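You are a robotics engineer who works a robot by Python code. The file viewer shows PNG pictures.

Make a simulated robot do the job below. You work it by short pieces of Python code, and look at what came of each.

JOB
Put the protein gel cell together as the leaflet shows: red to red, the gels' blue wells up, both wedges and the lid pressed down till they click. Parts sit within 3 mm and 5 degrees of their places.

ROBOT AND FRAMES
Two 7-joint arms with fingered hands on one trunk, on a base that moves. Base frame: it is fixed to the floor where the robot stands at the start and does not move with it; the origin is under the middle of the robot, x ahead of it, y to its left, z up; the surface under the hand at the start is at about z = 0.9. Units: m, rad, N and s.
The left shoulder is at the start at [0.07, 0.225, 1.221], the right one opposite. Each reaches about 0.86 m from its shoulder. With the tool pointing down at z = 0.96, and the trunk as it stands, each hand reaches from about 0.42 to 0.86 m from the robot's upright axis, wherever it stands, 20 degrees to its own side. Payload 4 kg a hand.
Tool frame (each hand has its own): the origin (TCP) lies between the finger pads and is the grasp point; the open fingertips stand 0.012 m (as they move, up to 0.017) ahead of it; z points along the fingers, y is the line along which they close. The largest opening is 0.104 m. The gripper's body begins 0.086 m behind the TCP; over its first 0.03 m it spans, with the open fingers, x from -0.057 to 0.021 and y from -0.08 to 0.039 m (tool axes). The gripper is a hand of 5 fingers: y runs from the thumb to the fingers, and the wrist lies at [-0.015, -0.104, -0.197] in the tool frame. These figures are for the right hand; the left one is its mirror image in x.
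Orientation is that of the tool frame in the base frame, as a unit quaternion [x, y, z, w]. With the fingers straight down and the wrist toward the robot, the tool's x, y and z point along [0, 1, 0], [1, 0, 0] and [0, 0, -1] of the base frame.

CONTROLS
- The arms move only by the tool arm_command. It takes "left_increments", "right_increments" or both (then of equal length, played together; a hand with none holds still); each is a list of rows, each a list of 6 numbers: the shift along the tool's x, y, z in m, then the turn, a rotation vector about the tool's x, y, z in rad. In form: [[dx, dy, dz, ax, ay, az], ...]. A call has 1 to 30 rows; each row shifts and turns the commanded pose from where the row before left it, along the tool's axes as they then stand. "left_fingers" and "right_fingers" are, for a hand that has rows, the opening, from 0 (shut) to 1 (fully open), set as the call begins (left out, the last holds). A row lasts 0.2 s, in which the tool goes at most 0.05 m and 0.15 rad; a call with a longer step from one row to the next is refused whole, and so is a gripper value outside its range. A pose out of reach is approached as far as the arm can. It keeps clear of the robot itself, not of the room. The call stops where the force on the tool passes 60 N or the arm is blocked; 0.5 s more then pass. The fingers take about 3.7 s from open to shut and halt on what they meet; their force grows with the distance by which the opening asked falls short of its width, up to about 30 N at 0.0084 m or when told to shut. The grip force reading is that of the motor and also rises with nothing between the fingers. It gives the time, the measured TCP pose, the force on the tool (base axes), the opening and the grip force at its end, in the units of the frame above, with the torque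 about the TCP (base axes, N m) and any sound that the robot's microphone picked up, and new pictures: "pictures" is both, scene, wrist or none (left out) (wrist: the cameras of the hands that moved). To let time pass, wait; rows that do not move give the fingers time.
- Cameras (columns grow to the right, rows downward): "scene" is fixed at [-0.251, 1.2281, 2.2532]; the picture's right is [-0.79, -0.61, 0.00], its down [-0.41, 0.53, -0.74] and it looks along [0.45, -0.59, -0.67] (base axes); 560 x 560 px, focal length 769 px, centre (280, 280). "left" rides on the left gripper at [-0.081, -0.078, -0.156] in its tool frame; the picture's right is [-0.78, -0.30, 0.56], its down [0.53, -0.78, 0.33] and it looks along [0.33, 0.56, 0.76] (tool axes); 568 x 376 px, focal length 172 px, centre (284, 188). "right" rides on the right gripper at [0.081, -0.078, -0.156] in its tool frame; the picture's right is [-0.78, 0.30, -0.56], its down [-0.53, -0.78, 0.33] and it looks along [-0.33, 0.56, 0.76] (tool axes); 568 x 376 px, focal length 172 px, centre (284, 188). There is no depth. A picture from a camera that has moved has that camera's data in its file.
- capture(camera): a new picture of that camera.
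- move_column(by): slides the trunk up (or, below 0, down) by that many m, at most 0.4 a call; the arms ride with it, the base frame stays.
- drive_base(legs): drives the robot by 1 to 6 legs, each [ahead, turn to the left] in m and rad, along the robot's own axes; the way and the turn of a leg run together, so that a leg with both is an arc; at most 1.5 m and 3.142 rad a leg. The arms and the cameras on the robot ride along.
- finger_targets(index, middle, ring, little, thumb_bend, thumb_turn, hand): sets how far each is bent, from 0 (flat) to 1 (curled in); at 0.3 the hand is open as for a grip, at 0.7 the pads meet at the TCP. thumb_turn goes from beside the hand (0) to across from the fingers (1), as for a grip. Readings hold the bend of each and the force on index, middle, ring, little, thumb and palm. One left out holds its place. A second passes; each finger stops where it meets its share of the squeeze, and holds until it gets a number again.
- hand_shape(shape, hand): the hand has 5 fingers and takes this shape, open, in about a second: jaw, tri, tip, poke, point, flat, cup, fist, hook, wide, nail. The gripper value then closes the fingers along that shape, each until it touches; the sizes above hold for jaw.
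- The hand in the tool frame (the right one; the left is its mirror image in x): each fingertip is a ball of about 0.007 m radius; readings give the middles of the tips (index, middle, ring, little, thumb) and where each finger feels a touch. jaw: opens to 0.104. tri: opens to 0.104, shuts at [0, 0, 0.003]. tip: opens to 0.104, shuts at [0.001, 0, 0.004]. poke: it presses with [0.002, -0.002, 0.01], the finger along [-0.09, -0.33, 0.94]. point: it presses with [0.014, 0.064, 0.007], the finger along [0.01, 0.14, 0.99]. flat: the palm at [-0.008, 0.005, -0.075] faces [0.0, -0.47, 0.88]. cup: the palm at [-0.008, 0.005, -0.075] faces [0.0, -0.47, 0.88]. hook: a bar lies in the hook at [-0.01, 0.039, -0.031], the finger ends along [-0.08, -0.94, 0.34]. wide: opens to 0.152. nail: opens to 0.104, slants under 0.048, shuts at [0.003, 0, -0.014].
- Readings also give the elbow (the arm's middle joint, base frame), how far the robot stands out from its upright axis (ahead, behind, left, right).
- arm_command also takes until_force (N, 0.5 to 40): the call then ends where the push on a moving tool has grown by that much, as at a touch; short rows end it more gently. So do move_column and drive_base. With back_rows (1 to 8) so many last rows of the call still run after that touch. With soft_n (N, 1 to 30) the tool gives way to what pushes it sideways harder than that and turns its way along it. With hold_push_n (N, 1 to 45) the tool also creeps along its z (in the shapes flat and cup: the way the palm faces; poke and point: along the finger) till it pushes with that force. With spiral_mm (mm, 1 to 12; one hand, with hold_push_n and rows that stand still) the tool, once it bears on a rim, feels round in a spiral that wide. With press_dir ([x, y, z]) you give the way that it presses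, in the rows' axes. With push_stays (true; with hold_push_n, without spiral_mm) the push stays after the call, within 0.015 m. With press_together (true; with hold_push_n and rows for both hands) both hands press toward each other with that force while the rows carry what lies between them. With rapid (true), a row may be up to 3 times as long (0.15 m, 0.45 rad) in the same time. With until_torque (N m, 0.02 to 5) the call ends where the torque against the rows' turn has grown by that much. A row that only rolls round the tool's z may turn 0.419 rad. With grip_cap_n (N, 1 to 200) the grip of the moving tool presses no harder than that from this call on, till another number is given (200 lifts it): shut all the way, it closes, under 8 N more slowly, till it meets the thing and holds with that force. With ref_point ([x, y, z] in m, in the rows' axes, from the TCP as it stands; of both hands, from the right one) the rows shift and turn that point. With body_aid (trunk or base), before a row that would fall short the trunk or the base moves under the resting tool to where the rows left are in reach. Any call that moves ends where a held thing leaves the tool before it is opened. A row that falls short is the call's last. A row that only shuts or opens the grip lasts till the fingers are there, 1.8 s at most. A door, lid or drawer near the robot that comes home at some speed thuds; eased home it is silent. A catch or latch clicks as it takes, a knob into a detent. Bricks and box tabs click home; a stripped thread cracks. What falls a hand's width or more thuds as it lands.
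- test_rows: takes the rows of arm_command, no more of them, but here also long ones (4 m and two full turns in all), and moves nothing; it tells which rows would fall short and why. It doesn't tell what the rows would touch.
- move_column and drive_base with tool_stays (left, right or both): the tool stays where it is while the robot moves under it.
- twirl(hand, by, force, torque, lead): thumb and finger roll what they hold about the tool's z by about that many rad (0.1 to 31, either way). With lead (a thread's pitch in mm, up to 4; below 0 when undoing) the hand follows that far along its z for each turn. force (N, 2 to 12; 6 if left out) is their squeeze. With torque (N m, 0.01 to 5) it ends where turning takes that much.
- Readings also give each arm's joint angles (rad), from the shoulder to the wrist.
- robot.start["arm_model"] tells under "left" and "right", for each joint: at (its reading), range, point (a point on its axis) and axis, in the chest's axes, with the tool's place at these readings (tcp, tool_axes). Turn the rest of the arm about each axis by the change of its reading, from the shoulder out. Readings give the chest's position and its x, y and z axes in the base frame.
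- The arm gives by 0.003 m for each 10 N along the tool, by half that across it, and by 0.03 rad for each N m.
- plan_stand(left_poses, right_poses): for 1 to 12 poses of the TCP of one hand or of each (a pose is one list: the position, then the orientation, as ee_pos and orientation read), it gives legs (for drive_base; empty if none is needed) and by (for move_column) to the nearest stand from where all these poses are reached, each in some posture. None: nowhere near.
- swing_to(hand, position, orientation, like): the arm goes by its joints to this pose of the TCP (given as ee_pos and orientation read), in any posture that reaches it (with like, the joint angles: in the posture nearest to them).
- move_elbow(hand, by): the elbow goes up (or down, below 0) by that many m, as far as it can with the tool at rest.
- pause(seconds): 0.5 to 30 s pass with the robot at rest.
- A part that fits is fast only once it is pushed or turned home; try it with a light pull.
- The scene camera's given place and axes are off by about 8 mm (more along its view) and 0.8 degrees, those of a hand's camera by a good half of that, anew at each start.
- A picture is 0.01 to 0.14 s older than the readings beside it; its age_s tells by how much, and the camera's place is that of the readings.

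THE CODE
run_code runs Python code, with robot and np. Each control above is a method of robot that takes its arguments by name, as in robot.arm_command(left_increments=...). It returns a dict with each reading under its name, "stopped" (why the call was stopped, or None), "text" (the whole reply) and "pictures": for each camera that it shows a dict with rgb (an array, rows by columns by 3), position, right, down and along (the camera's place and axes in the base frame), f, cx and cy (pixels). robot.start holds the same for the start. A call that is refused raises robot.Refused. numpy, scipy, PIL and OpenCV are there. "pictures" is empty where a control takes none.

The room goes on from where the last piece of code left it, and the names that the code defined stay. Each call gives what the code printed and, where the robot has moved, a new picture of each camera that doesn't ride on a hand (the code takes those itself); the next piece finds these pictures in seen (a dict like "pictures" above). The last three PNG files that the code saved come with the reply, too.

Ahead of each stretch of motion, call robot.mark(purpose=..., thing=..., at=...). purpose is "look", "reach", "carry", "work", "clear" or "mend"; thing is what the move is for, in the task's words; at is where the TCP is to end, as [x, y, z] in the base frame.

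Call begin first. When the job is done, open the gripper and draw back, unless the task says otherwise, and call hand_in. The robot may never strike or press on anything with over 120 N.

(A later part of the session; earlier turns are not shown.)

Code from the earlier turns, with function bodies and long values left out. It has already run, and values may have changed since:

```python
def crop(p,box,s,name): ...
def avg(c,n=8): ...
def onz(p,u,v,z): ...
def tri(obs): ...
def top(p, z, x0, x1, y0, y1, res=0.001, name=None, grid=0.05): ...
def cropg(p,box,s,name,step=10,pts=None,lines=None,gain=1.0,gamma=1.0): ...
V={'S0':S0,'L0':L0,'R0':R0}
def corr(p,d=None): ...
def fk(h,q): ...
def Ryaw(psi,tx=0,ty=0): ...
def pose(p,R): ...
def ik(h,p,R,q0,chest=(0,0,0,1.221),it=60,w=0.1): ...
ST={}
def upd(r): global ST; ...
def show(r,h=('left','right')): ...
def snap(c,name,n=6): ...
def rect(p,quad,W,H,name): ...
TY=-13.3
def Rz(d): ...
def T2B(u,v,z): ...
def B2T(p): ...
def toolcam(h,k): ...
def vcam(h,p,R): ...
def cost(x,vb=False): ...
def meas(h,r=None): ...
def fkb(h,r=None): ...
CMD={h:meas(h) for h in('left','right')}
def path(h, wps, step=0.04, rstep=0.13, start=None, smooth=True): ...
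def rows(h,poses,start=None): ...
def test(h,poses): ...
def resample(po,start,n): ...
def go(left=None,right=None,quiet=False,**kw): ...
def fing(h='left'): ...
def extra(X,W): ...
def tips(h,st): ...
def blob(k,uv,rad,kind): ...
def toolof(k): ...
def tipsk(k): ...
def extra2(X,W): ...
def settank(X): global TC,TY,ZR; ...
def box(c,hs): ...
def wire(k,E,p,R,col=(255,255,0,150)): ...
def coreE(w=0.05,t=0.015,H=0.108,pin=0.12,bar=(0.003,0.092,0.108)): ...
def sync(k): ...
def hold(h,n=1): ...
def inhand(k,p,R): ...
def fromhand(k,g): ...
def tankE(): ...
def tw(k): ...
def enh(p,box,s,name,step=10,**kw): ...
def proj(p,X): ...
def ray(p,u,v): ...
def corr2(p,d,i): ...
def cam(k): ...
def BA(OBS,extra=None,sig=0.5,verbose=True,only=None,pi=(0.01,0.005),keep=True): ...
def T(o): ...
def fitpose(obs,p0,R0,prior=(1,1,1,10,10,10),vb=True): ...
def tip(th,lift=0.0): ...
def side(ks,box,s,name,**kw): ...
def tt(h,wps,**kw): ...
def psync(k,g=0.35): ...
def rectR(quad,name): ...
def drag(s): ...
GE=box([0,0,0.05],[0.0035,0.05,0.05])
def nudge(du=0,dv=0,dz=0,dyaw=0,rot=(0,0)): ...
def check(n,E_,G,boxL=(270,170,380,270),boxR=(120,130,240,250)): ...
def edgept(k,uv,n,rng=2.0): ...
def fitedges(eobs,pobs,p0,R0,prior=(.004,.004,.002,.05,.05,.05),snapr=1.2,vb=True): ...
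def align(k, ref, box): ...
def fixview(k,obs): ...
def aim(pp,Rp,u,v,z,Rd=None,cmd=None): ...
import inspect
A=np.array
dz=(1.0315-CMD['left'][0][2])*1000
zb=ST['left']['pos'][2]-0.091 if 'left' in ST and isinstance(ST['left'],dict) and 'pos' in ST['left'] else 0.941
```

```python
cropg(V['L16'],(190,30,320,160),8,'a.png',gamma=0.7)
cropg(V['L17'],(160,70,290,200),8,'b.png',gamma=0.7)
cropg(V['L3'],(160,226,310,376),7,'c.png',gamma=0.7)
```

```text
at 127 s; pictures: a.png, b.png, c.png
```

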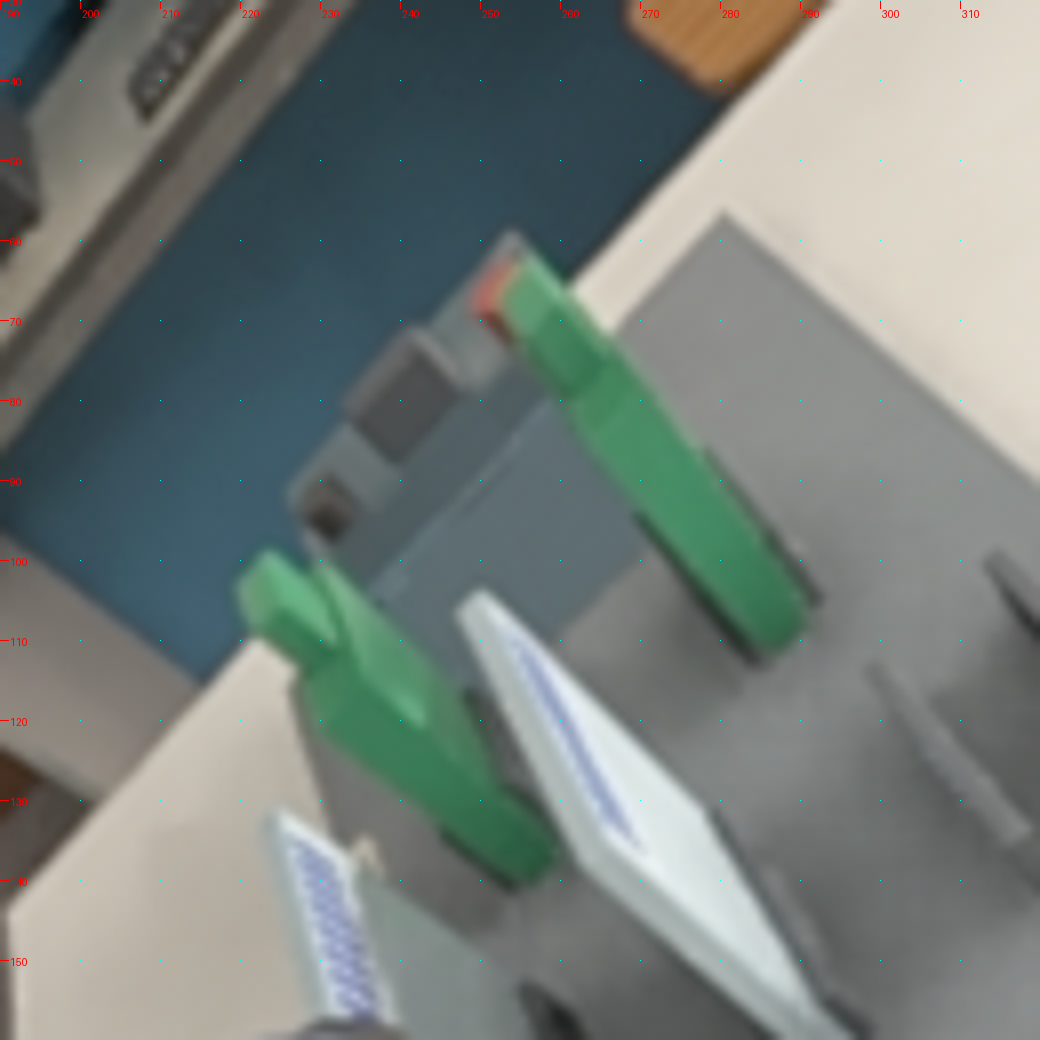

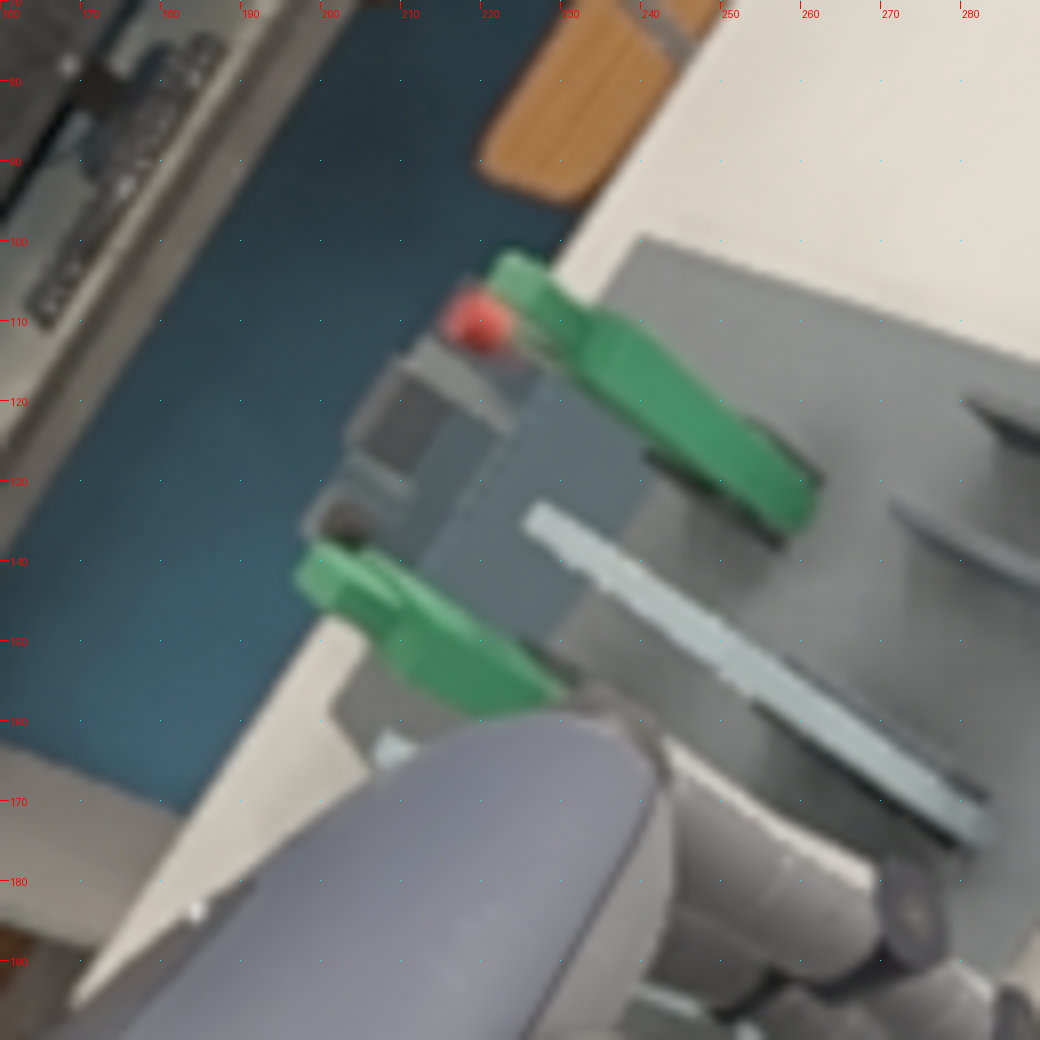

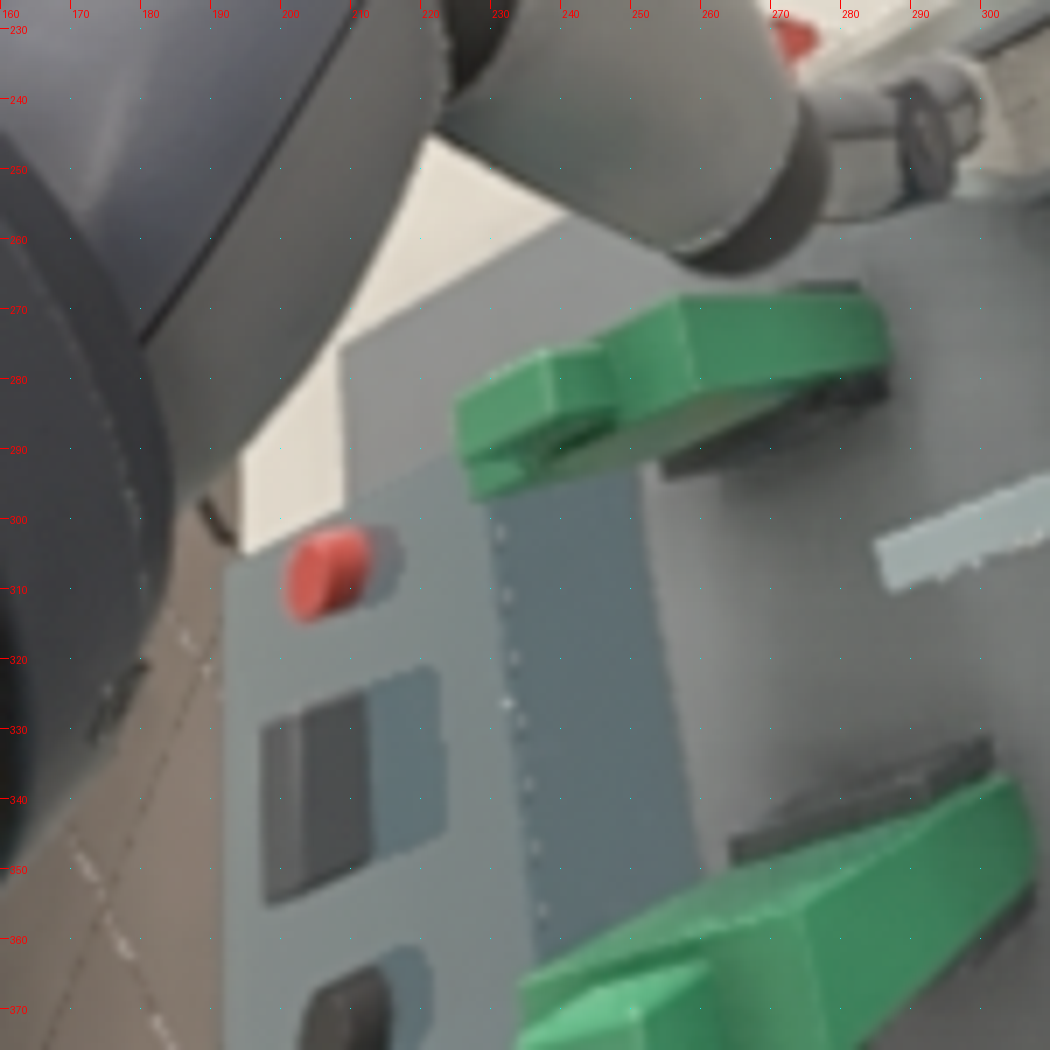

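```python
from scipy.optimize import least_squares
# (wedge, view, part, sx, sy, uv)
O=[(0,'L30','t',1,-1,(237.8,293.3)),(0,'L30','t',-1,-1,(239.3,304)),(0,'L30','t',1,1,(224,299.7)),(0,'L30','t',-1,1,(224.3,310.5)),
(0,'L30','b',1,-1,(258.3,284)),(0,'L30','b',-1,-1,(261,302)),(0,'L30','b',-1,1,(227,315.3)),
(0,'S0','t',1,1,(147.7,346.7)),(0,'S0','t',-1,1,(151.3,349.3)),(0,'S0','t',1,-1,(157,339.7)),(0,'S0','t',-1,-1,(160.3,342)),
(0,'S0','b',1,1,(140.7,356.7)),(0,'S0','b',-1,1,(146,361.5)),(0,'S0','b',1,-1,(164,339.8)),(0,'S0','b',-1,-1,(169.5,344)),
(0,'L3','b',1,-1,(275,354.5)),(0,'L3','t',1,-1,(250.5,366.5)),
(1,'L3','t',1,-1,(237.7,275.3)),(1,'L3','t',-1,-1,(239,284)),(1,'L3','t',1,1,(225,283.3)),(1,'L3','t',-1,1,(225.5,292)),
(1,'L3','b',1,-1,(257.3,268)),(1,'L3','b',-1,-1,(259.8,282.5)),(1,'L3','b',-1,1,(227.3,298)),
(1,'S0','t',1,1,(117.7,326)),(1,'S0','t',-1,1,(121,328.7)),(1,'S0','t',1,-1,(127,319.3)),(1,'S0','t',-1,-1,(130.3,321.7)),
(1,'S0','b',1,1,(110.8,336.3)),(1,'S0','b',-1,1,(116.3,340.7)),(1,'S0','b',1,-1,(134,319.7)),(1,'S0','b',-1,-1,(139.3,324))]
CC={k:cam(k) for k in ['L30','L3','S0']}
def wres(x):
    r=[]
    for i,k,pt,sx,sy,uv in O:
        c=A([x[2*i],x[2*i+1],0]); d=x[4:7] if pt=='b' else x[7:10]
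        P=c+Rz(x[10])@A([sx*d[0],sy*d[1],d[2]])
        r+=list(A(proj(CC[k],P))[:2]-A(uv))
    return A(r)
s=least_squares(wres,[0.68,0.49,0.775,0.485,0.01,0.035,0.99,0.006,0.015,1.005,-2.9])
print(np.round(s.x,4),np.round(s.fun,1))
WP=s.x
```

```text
[ 0.6688  0.4841  0.7679  0.4801  0.0104  0.0344  0.9913  0.0065  0.0141
  1.0106 -3.6792] [-0.5 -0.4 -0.6  0.2 -0.8 -0.5 -0.2 -0.2 -0.5 -0.8 -0.  -1.5 -1.  -0.8
 -0.1  0.1  0.3  0.3  0.2 -0.   0.8  0.5 -0.1  0.4  0.9  0.2 -0.3 -0.1
  0.5  0.1 -0.  -0.6  1.3  2.5  0.3  0.4  0.3  1.5  0.1 -1.   0.5 -0.1
 -0.5 -0.6 -0.2 -0.1  0.3 -0.8 -0.4  0.3  0.1  0.3 -0.1  0.3  0.3  0.5
 -0.3  0.1  0.2  0.  -0.4  0.2  0.3  0.1]
at 127 s; pictures: none, as the robot has not moved
```

```python
tb,wb,hb,tt_,wt,ht=0.0104,0.0345,0.0843,0.0065,0.014,0.1036
WE=box(A([0,0,hb/2]),A([tb,wb,hb/2]))+box(A([0,0,(hb+ht)/2]),A([tt_,wt,(ht-hb)/2]))
W1=A([WP[0],WP[1],0.907]); W2=A([WP[2],WP[3],0.907]); RW=Rz(-3.2)
cropg(V['L30'],(215,265,300,325),12,'a.png',gamma=0.7,lines=wire('L30',WE,W1,RW))
cropg(V['L16'],(210,50,300,150),11,'b.png',gamma=0.7,lines=wire('L16',WE,W1,RW)+wire('L16',WE,W2,RW))
cropg(V['S0'],(100,310,185,395),12,'c.png',gamma=0.7,lines=wire('S0',WE,W1,RW)+wire('S0',WE,W2,RW))
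```

```text
at 127 s; pictures: a.png, b.png, c.png
```

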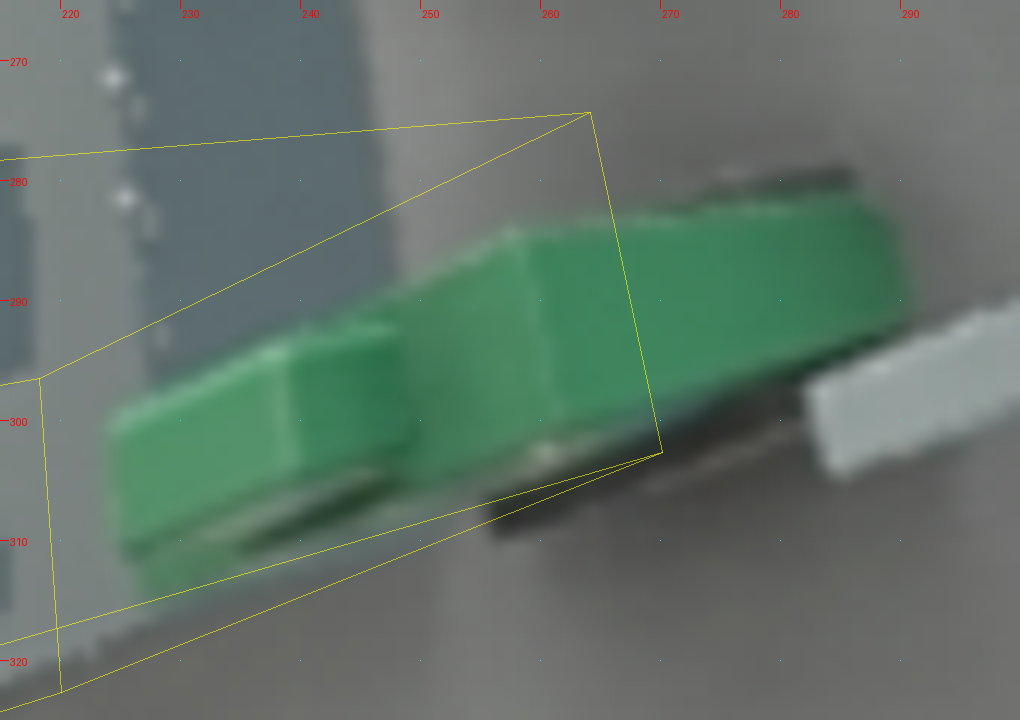

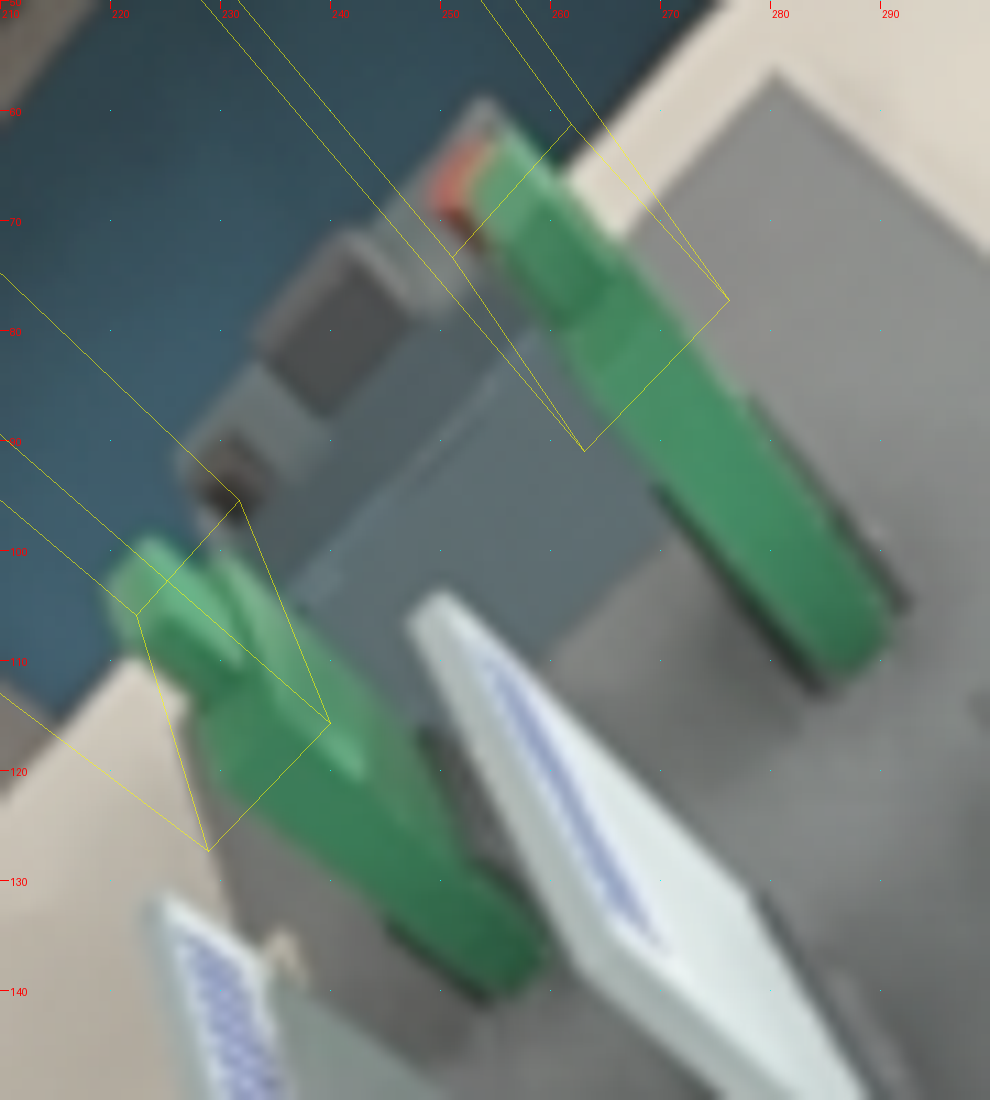

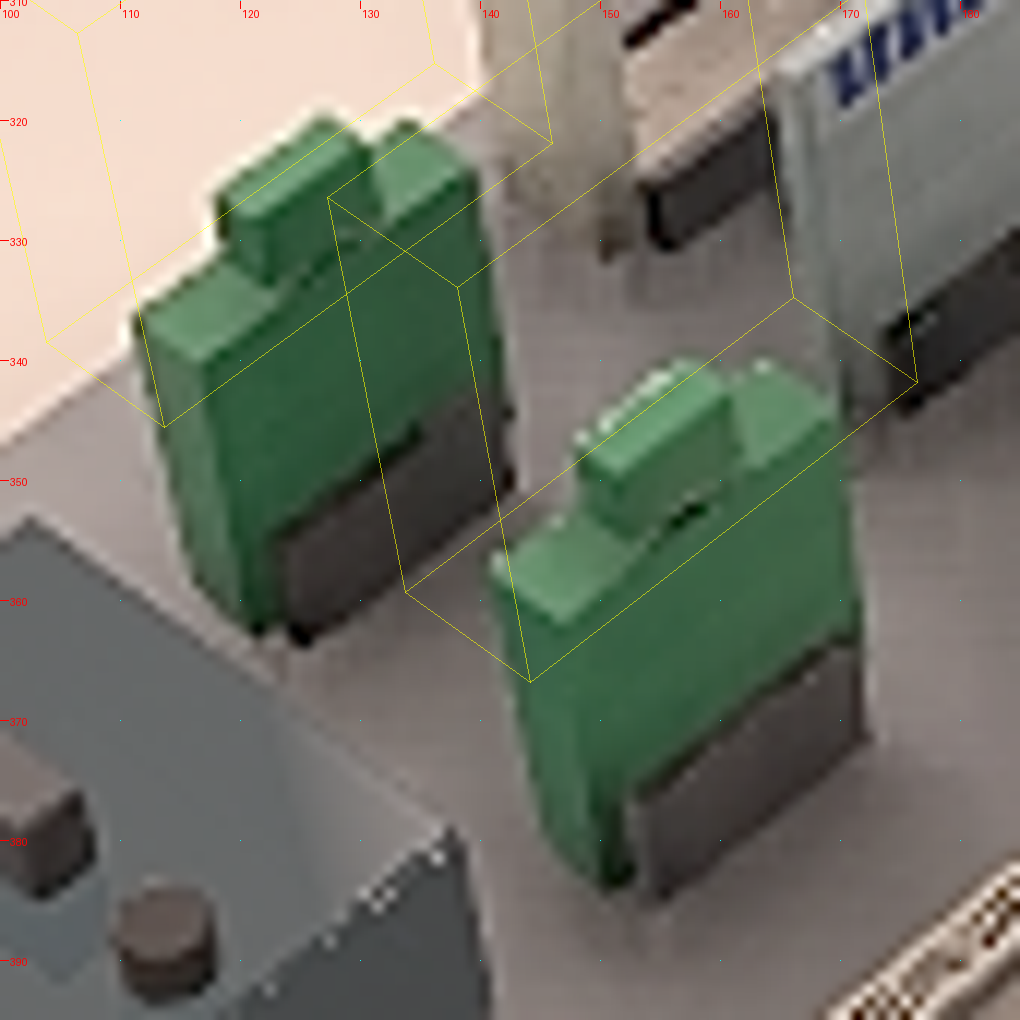

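```python
print(GE[:2]); print(box(A([0,0,0.]),A([1.,2,3]))[:2])
def bx(lo,hi):
    E_=[]
    for ax in range(3):
        o=[a for a in range(3) if a!=ax]
        for s1 in (lo,hi):
            for s2 in (lo,hi):
                a=np.zeros(3);b=np.zeros(3)
                a[o[0]]=b[o[0]]=s1[o[0]]; a[o[1]]=b[o[1]]=s2[o[1]]; a[ax]=lo[ax]; b[ax]=hi[ax]
                E_.append((a,b))
    return E_
print(tb,wb,hb,WP,RW)
WE=bx((-tb,-wb,0),(tb,wb,hb))+bx((-tt_,-wt,hb),(tt_,wt,ht))
cropg(V['L30'],(215,265,300,325),12,'a.png',gamma=0.7,lines=wire('L30',WE,W1,RW))
cropg(V['L16'],(210,50,300,150),11,'b.png',gamma=0.7,lines=wire('L16',WE,W1,RW)+wire('L16',WE,W2,RW))
cropg(V['S0'],(100,310,185,395),12,'c.png',gamma=0.7,lines=wire('S0',WE,W1,RW)+wire('S0',WE,W2,RW))
```

```text
[[[-0.0035 -0.05    0.    ]
  [ 0.0035 -0.05    0.    ]]

 [[-0.0035 -0.05    0.1   ]
  [ 0.0035 -0.05    0.1   ]]]
[[[-1. -2. -3.]
  [ 1. -2. -3.]]

 [[-1. -2.  3.]
  [ 1. -2.  3.]]]
0.0104 0.0345 0.0843 [ 0.66883334  0.48414012  0.76785665  0.48014381  0.01037024  0.03442145
  0.99126251  0.00648273  0.01409805  1.01056843 -3.67919989] [[ 0.99844076  0.0558215   0.        ]
 [-0.0558215   0.99844076 -0.        ]
 [-0.          0.          1.        ]]
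at 127 s; pictures: a.png, b.png, c.png
```

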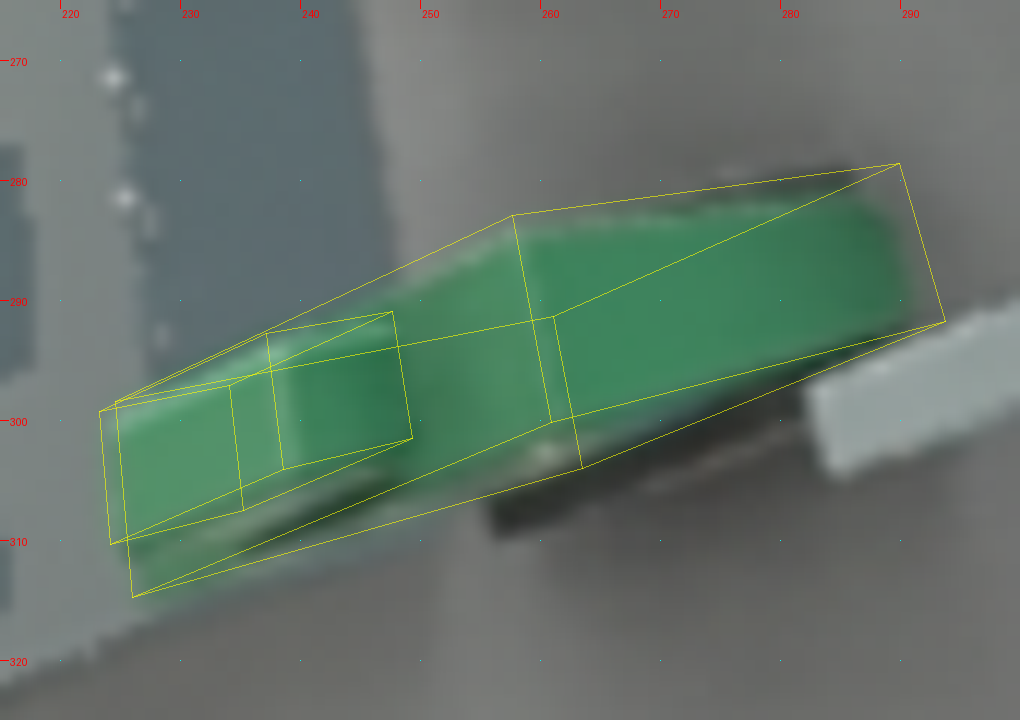

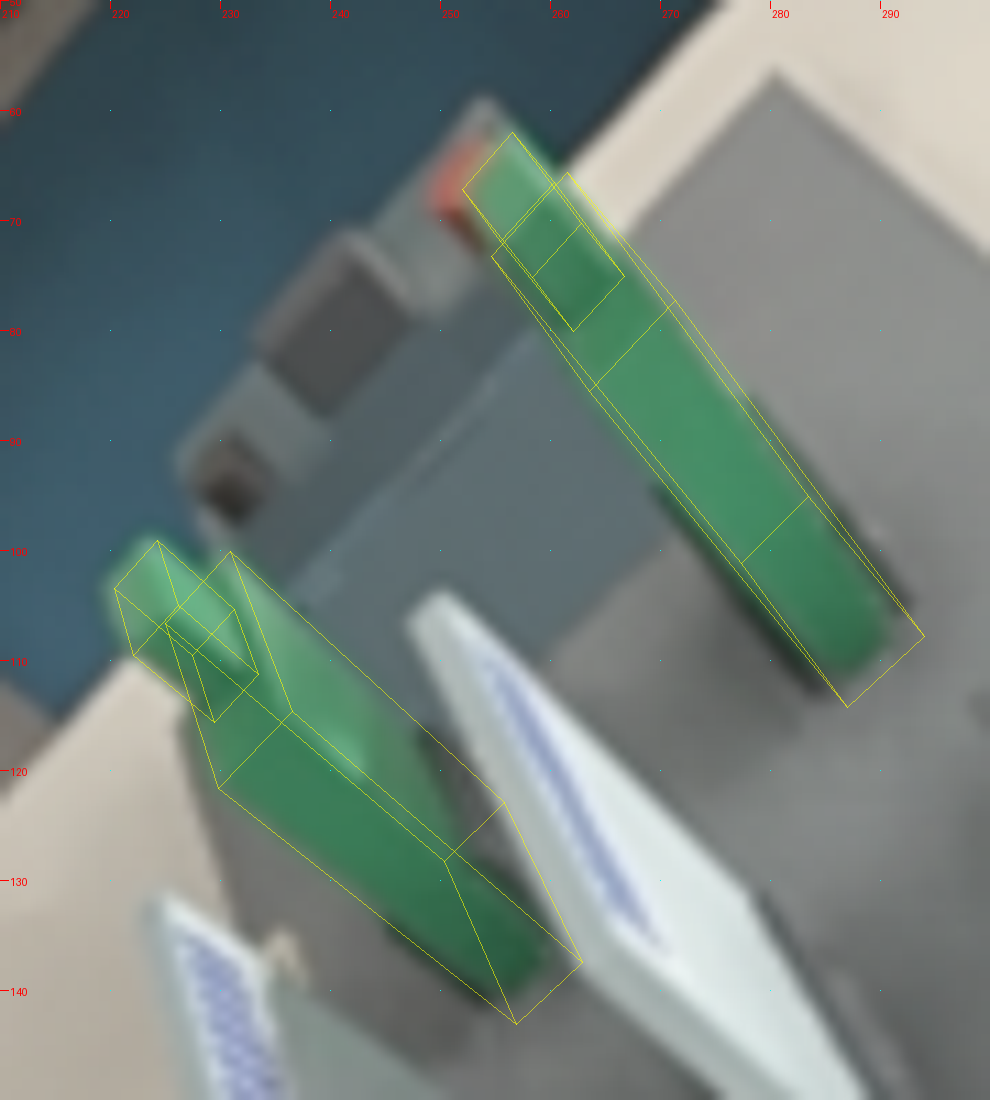

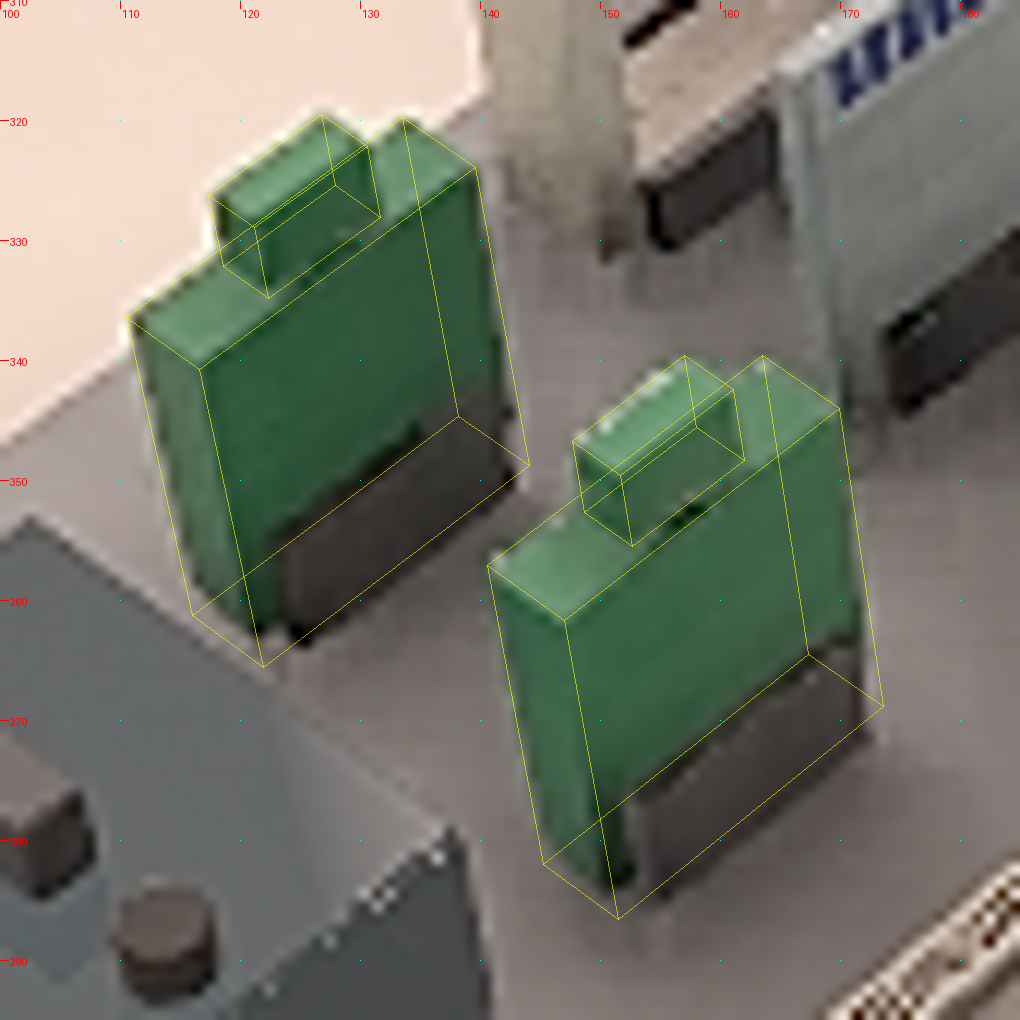

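```python
tb=0.010
WE=bx((-tb,-wb,0.008),(tb,wb,hb))+bx((-tt_,-wt,hb),(tt_,wt,ht))+bx((-tb+.003,-wb+.003,0),(tb-.003,wb-.003,0.0001))
robot.mark(purpose='clear',thing='gel',at=list(map(float,T2B(-0.022,0,1.075))))
r=go(left=[nudge(-1.2,0,0),nudge(-2.5,0,0),nudge(-2.5,0,0)],left_fingers=0.125)
snap('left','L48'); snap('right','R48'); align('R48','R3',(215,245,255,305))
cropg(V['L48'],(240,160,370,290),8,'a.png',gamma=0.8)
cropg(V['R48'],(80,140,250,290),7,'b.png',lines=wire('R48',GE,T2B(-0.0229,0,0.923),Rz(TY))+tw('R48'))
fing()
```

```text
left meas-cmd mm [-0.3  0.1 -0.1] fk [0.3 0.4 0.6] rot mrad [ 4.4 -0.  -1.6] 
t 127.8 stopped None base [0.0582, -0.0105, -0.34] chest [0.0592, -0.0097, 1.3272]
left [0.4447, -0.1179, 1.0314] yaw -18.15 z [-0.008 -0.057 -0.998] F [-0.3, -0.4, 0.5] M [0.0, -0.03, 0.0] w 0.0111 0.1 q [1.34, 0.457, -1.747, 2.297, 0.593, -1.67, 1.904] el [0.5213, 0.2012, 1.2551]
  >> left joints allow a turn about the tool's z of: [1.396, -1.047]
shift [0.03 0.31] 0.987
left_shape tri
left_bend [0.66, 0.69, 1.0, 1.0, 0.64, 1.0]
left_finger forces [0.0, 0.4, 0.1, 0.0, 0.0, 0.0]
left_fingertips [[-0.0087, 0.0121, 0.004], [0.0088, 0.0098, 0.003], [0.0251, -0.0047, -0.0653], [0.0369, -0.0046, -0.0707], [0.0009, -0.0149, 0.0029]]
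left_touch [None, [0.0089, 0.0217, 0.0041], None, None, None]
at 128 s; pictures: scene, a.png, b.png
```

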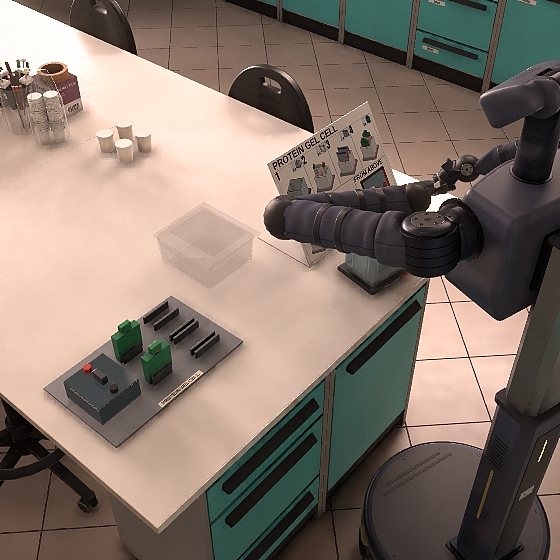

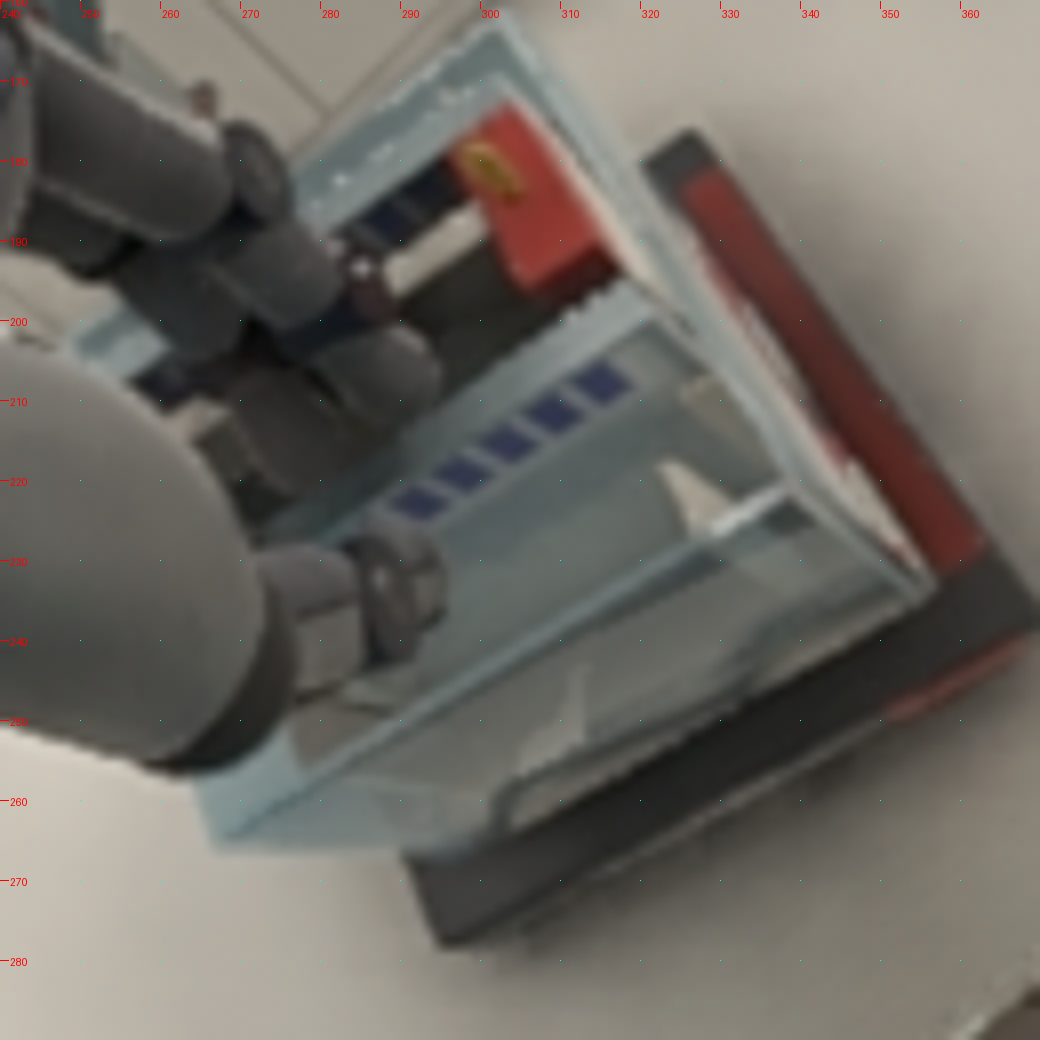

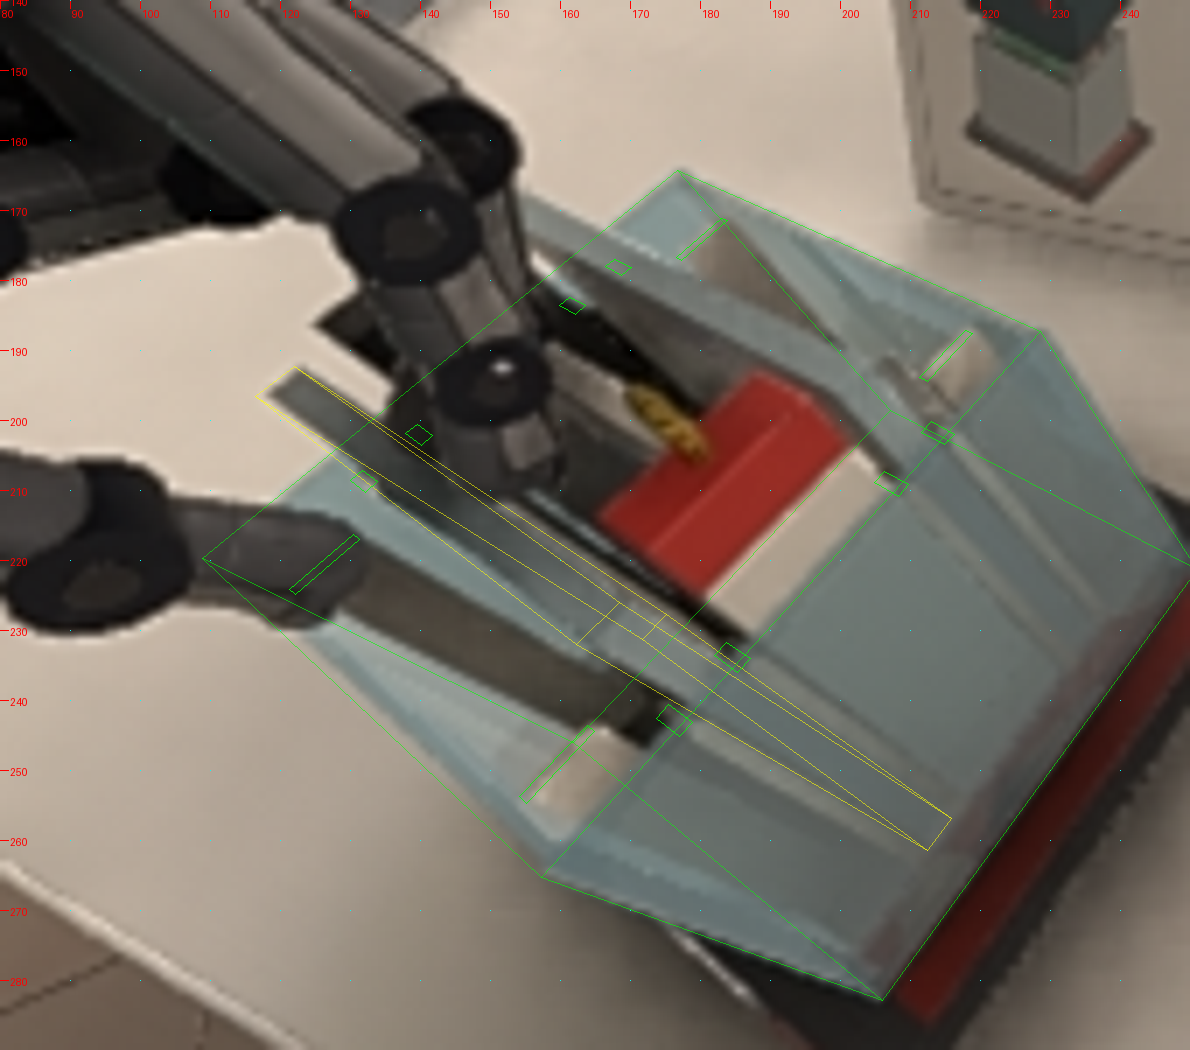

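```python
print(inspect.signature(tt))
ZG=1.0035
up=nudge(-2,0,44)
pre=A([W1[0]+0.002,W1[1],1.038])
out=[up,(T2B(-0.015,0.06,1.09),Ryaw(-22)),(T2B(0.02,0.17,1.09),Ryaw(-25)),(A([0.60,0.22,1.075]),Ryaw(-15)),(A([0.655,0.42,1.055]),Ryaw(-6)),(pre,Ryaw(-4))]
tt('left',out)
backN=[(A([W1[0],W1[1]-0.01,1.04]),Ryaw(-4)),(A([0.63,0.28,1.04]),Ryaw(-6)),(A([0.60,0.19,1.04]),Ryaw(-15)),(T2B(0.03,0.23,1.05),Ryaw(-25)),(T2B(-0.005,0.155,1.10),Ryaw(-30)),(T2B(-0.028,0.09,1.112),Ryaw(-28)),(T2B(-0.042,0.035,1.112),Ryaw(-20)),(T2B(-0.040,0.0,1.11),Ryaw(TY-2))]
tt('left',out+backN)
```

```text
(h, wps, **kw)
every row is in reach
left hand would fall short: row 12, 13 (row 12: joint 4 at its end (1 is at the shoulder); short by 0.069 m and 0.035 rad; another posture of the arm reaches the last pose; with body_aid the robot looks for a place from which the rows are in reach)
at 128 s; pictures: scene
```

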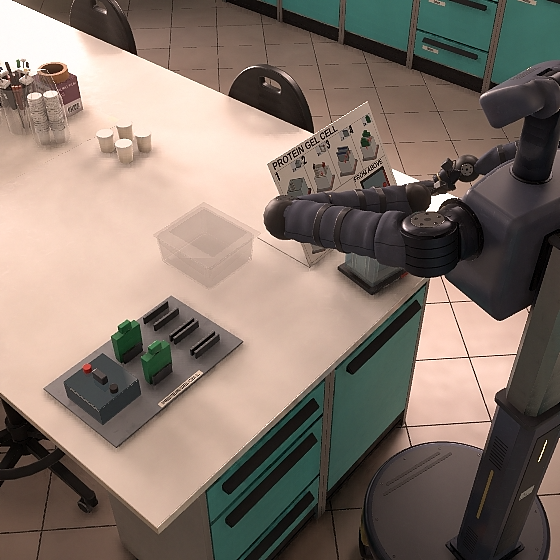

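```python
am=robot.start['arm_model']['left']
print(am if not isinstance(am,dict) else {k:v for k,v in am.items()})
print({k:v for k,v in r.items() if 'chest' in k})
```

```text
{'at': [0.93934, 2.07066, -0.32271, 2.24537, 1.95861, -1.28683, 0.46373], 'range': [[-1.15192, 2.96706], [-0.40143, 2.56563], [-2.56563, 2.56563], [0.03491, 2.51327], [-2.86234, 2.86234], [-2.00713, 2.00713], [-3.00197, 3.00197]], 'point': [[0.0698, 0.1548, 0.0001], [0.0698, 0.2248, 0.0001], [0.0315, 0.3117, 0.0281], [-0.0422, 0.5175, 0.1055], [0.0463, 0.4905, 0.1465], [0.2264, 0.3999, 0.2082], [0.2595, 0.3999, 0.1643]], 'axis': [[0.0, -1.0, -0.0002], [0.5903, -0.0001, 0.8072], [0.3869, -0.8776, -0.283], [0.4847, 0.4546, -0.7472], [-0.8542, 0.4296, -0.2928], [-0.3572, -0.8942, -0.2697], [-0.6019, -0.0004, 0.7986]], 'slides': [False, False, False, False, False, False, False], 'tcp': [0.3309, 0.385, 0.011], 'tool_axes': [[0.0, 1.0, 0.0005], [1.0, 0.0, 0.0001], [0.0001, 0.0005, -1.0]]}
{'chest position': [0.0592, -0.0097, 1.3272], 'chest axes': [[0.9416, -0.3368, -0.0001], [0.3368, 0.9416, 0.0001], [0.0001, -0.0001, 1.0]]}
at 128 s; pictures: none, as the robot has not moved
```

```python
from scipy.spatial.transform import Rotation as Rot
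def fkpts(q):
    P=[A(p) for p in am['point']]+[A(am['tcp'])]; Ax=[A(a) for a in am['axis']]; Rt=A(am['tool_axes']).T
    for i in range(7):
        Rr=Rot.from_rotvec(Ax[i]*(q[i]-am['at'][i])).as_matrix()
        for j in range(i+1,8): P[j]=P[i]+Rr@(P[j]-P[i])
        for j in range(i+1,7): Ax[j]=Rr@Ax[j]
        Rt=Rr@Rt
    return P,Rt
cp=A(r['chest position']); cR=A(r['chest axes']).T
q=[1.452, 0.461, -1.614, 2.342, 0.785, -1.735, 1.873]
for q4 in (2.342,2.45,2.48,2.513,0.2,0.5):
    q[3]=q4; P,Rt=fkpts(q); print(q4,np.linalg.norm(P[5]-P[1]))
SH=cp+cR@P[1]; print(SH,B2T(SH))
def sw(p,R): return np.linalg.norm(p+R@A([0.015,-0.104,-0.197])-SH)
for p,R in backN: print(np.round(B2T(p),3),round(sw(p,R),3))
for psi in (-45,-30,-14,0,15,30): print(psi,[round(sw(T2B(-0.04,v,1.11),Ryaw(psi)),3) for v in (0,0.04,0.09,0.15)])
```

```text
2.342 0.28657228596434603
2.45 0.25527561914704555
2.48 0.24645078835868156
2.513 0.23668237220381533
0.2 0.6408783418495536
0.5 0.6300916589196822
[0.2006428  0.17846072 1.3273173 ] [-0.33213916  0.22535733  1.3273173 ]
[0.052 0.624 1.04 ] 0.493
[0.061 0.426 1.04 ] 0.363
[0.053 0.332 1.04 ] 0.32
[0.03 0.23 1.05] 0.278
[-0.005  0.155  1.1  ] 0.235
[-0.028  0.09   1.112] 0.229
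[-0.042  0.035  1.112] 0.251
[-0.04  0.    1.11] 0.281
-45 [np.float64(0.265), np.float64(0.243), np.float64(0.223), np.float64(0.212)]
-30 [np.float64(0.269), np.float64(0.243), np.float64(0.218), np.float64(0.2)]
-14 [np.float64(0.283), np.float64(0.254), np.float64(0.224), np.float64(0.199)]
0 [np.float64(0.302), np.float64(0.272), np.float64(0.238), np.float64(0.207)]
15 [np.float64(0.327), np.float64(0.296), np.float64(0.26), np.float64(0.225)]
30 [np.float64(0.354), np.float64(0.322), np.float64(0.286), np.float64(0.249)]
at 128 s; pictures: none, as the robot has not moved
```

```python
backN=[(A([W1[0],W1[1]-0.01,1.04]),Ryaw(-4)),(A([0.63,0.28,1.04]),Ryaw(-6)),(A([0.60,0.19,1.04]),Ryaw(-8)),(T2B(0.045,0.23,1.06),Ryaw(-8)),(T2B(0.025,0.15,1.12),Ryaw(-5)),(T2B(-0.01,0.085,1.15),Ryaw(-4)),(T2B(-0.035,0.03,1.145),Ryaw(-9)),(T2B(-0.039,0.0,1.124),Ryaw(TY-2))]
print([round(sw(p,R),3) for p,R in backN],[round(sw(p,R),3) for p,R in out])
out=[up,(T2B(0.0,0.06,1.088),Ryaw(-14)),(T2B(0.035,0.17,1.085),Ryaw(-12)),(A([0.60,0.22,1.075]),Ryaw(-9)),(A([0.655,0.42,1.055]),Ryaw(-5)),(pre,Ryaw(-4))]
print([round(sw(p,R),3) for p,R in out])
tt('left',out+backN)
r=go(left=path('left',[up],step=0.016),quiet=True)
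robot.mark(purpose='reach',thing='wedge',at=[float(W1[0]),float(W1[1]),ZG])
r=go(left=path('left',out[1:],step=0.04),left_fingers=0.33)
snap('left','L49'); snap('right','R49'); align('R49','R3',(215,245,255,305))
cropg(V['L49'],(230,150,370,290),8,'a.png',gamma=0.8,lines=wire('L49',WE,W1,RW))
cropg(V['R49'],(80,140,250,290),7,'b.png',lines=wire('R49',GE,T2B(-0.0229,0,0.923),Rz(TY))+wire('R49',GE,T2B(0.0229,0,0.923),Rz(TY)))
fing()
```

```text
[np.float64(0.493), np.float64(0.363), np.float64(0.314), np.float64(0.281), np.float64(0.264), np.float64(0.261), np.float64(0.27), np.float64(0.281)] [np.float64(0.286), np.float64(0.259), np.float64(0.257), np.float64(0.319), np.float64(0.449), np.float64(0.501)]
[np.float64(0.286), np.float64(0.276), np.float64(0.27), np.float64(0.313), np.float64(0.447), np.float64(0.501)]
every row is in reach
left meas-cmd mm [0.7 1.3 2.9] fk [1.  1.6 2.2] rot mrad [4.5 0.  0. ] 
left meas-cmd mm [ 2.4  1.5 -0.5] fk [3.5 3.3 1. ] rot mrad [-5.7  0.2 -5.2] 
t 132.8 stopped None base [0.0583, -0.0105, -0.34] chest [0.0589, -0.0085, 1.3268]
left [0.6732, 0.4856, 1.0375] yaw -4.3 z [-0.    -0.006 -1.   ] F [-0.8, 0.5, 0.3] M [0.03, 0.0, 0.01] w 0.0336 0.0 q [1.389, 1.745, -1.712, 1.45, 1.691, -0.613, -0.066] el [0.2754, 0.5004, 1.3335]
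  >> left joints allow a turn about the tool's z of: [1.396, -2.967]
shift [0.3  0.44] 0.961
left_shape tri
left_bend [0.56, 0.57, 0.95, 0.96, 0.57, 1.0]
left_finger forces [0.0, 0.0, 0.0, 0.0, 0.1, 0.0]
left_fingertips [[-0.0098, 0.0254, 0.0045], [0.0094, 0.0239, 0.0036], [0.0253, -0.0069, -0.0559], [0.0374, -0.0077, -0.0621], [-0.0001, -0.0254, 0.0028]]
at 133 s; pictures: scene, a.png, b.png
```

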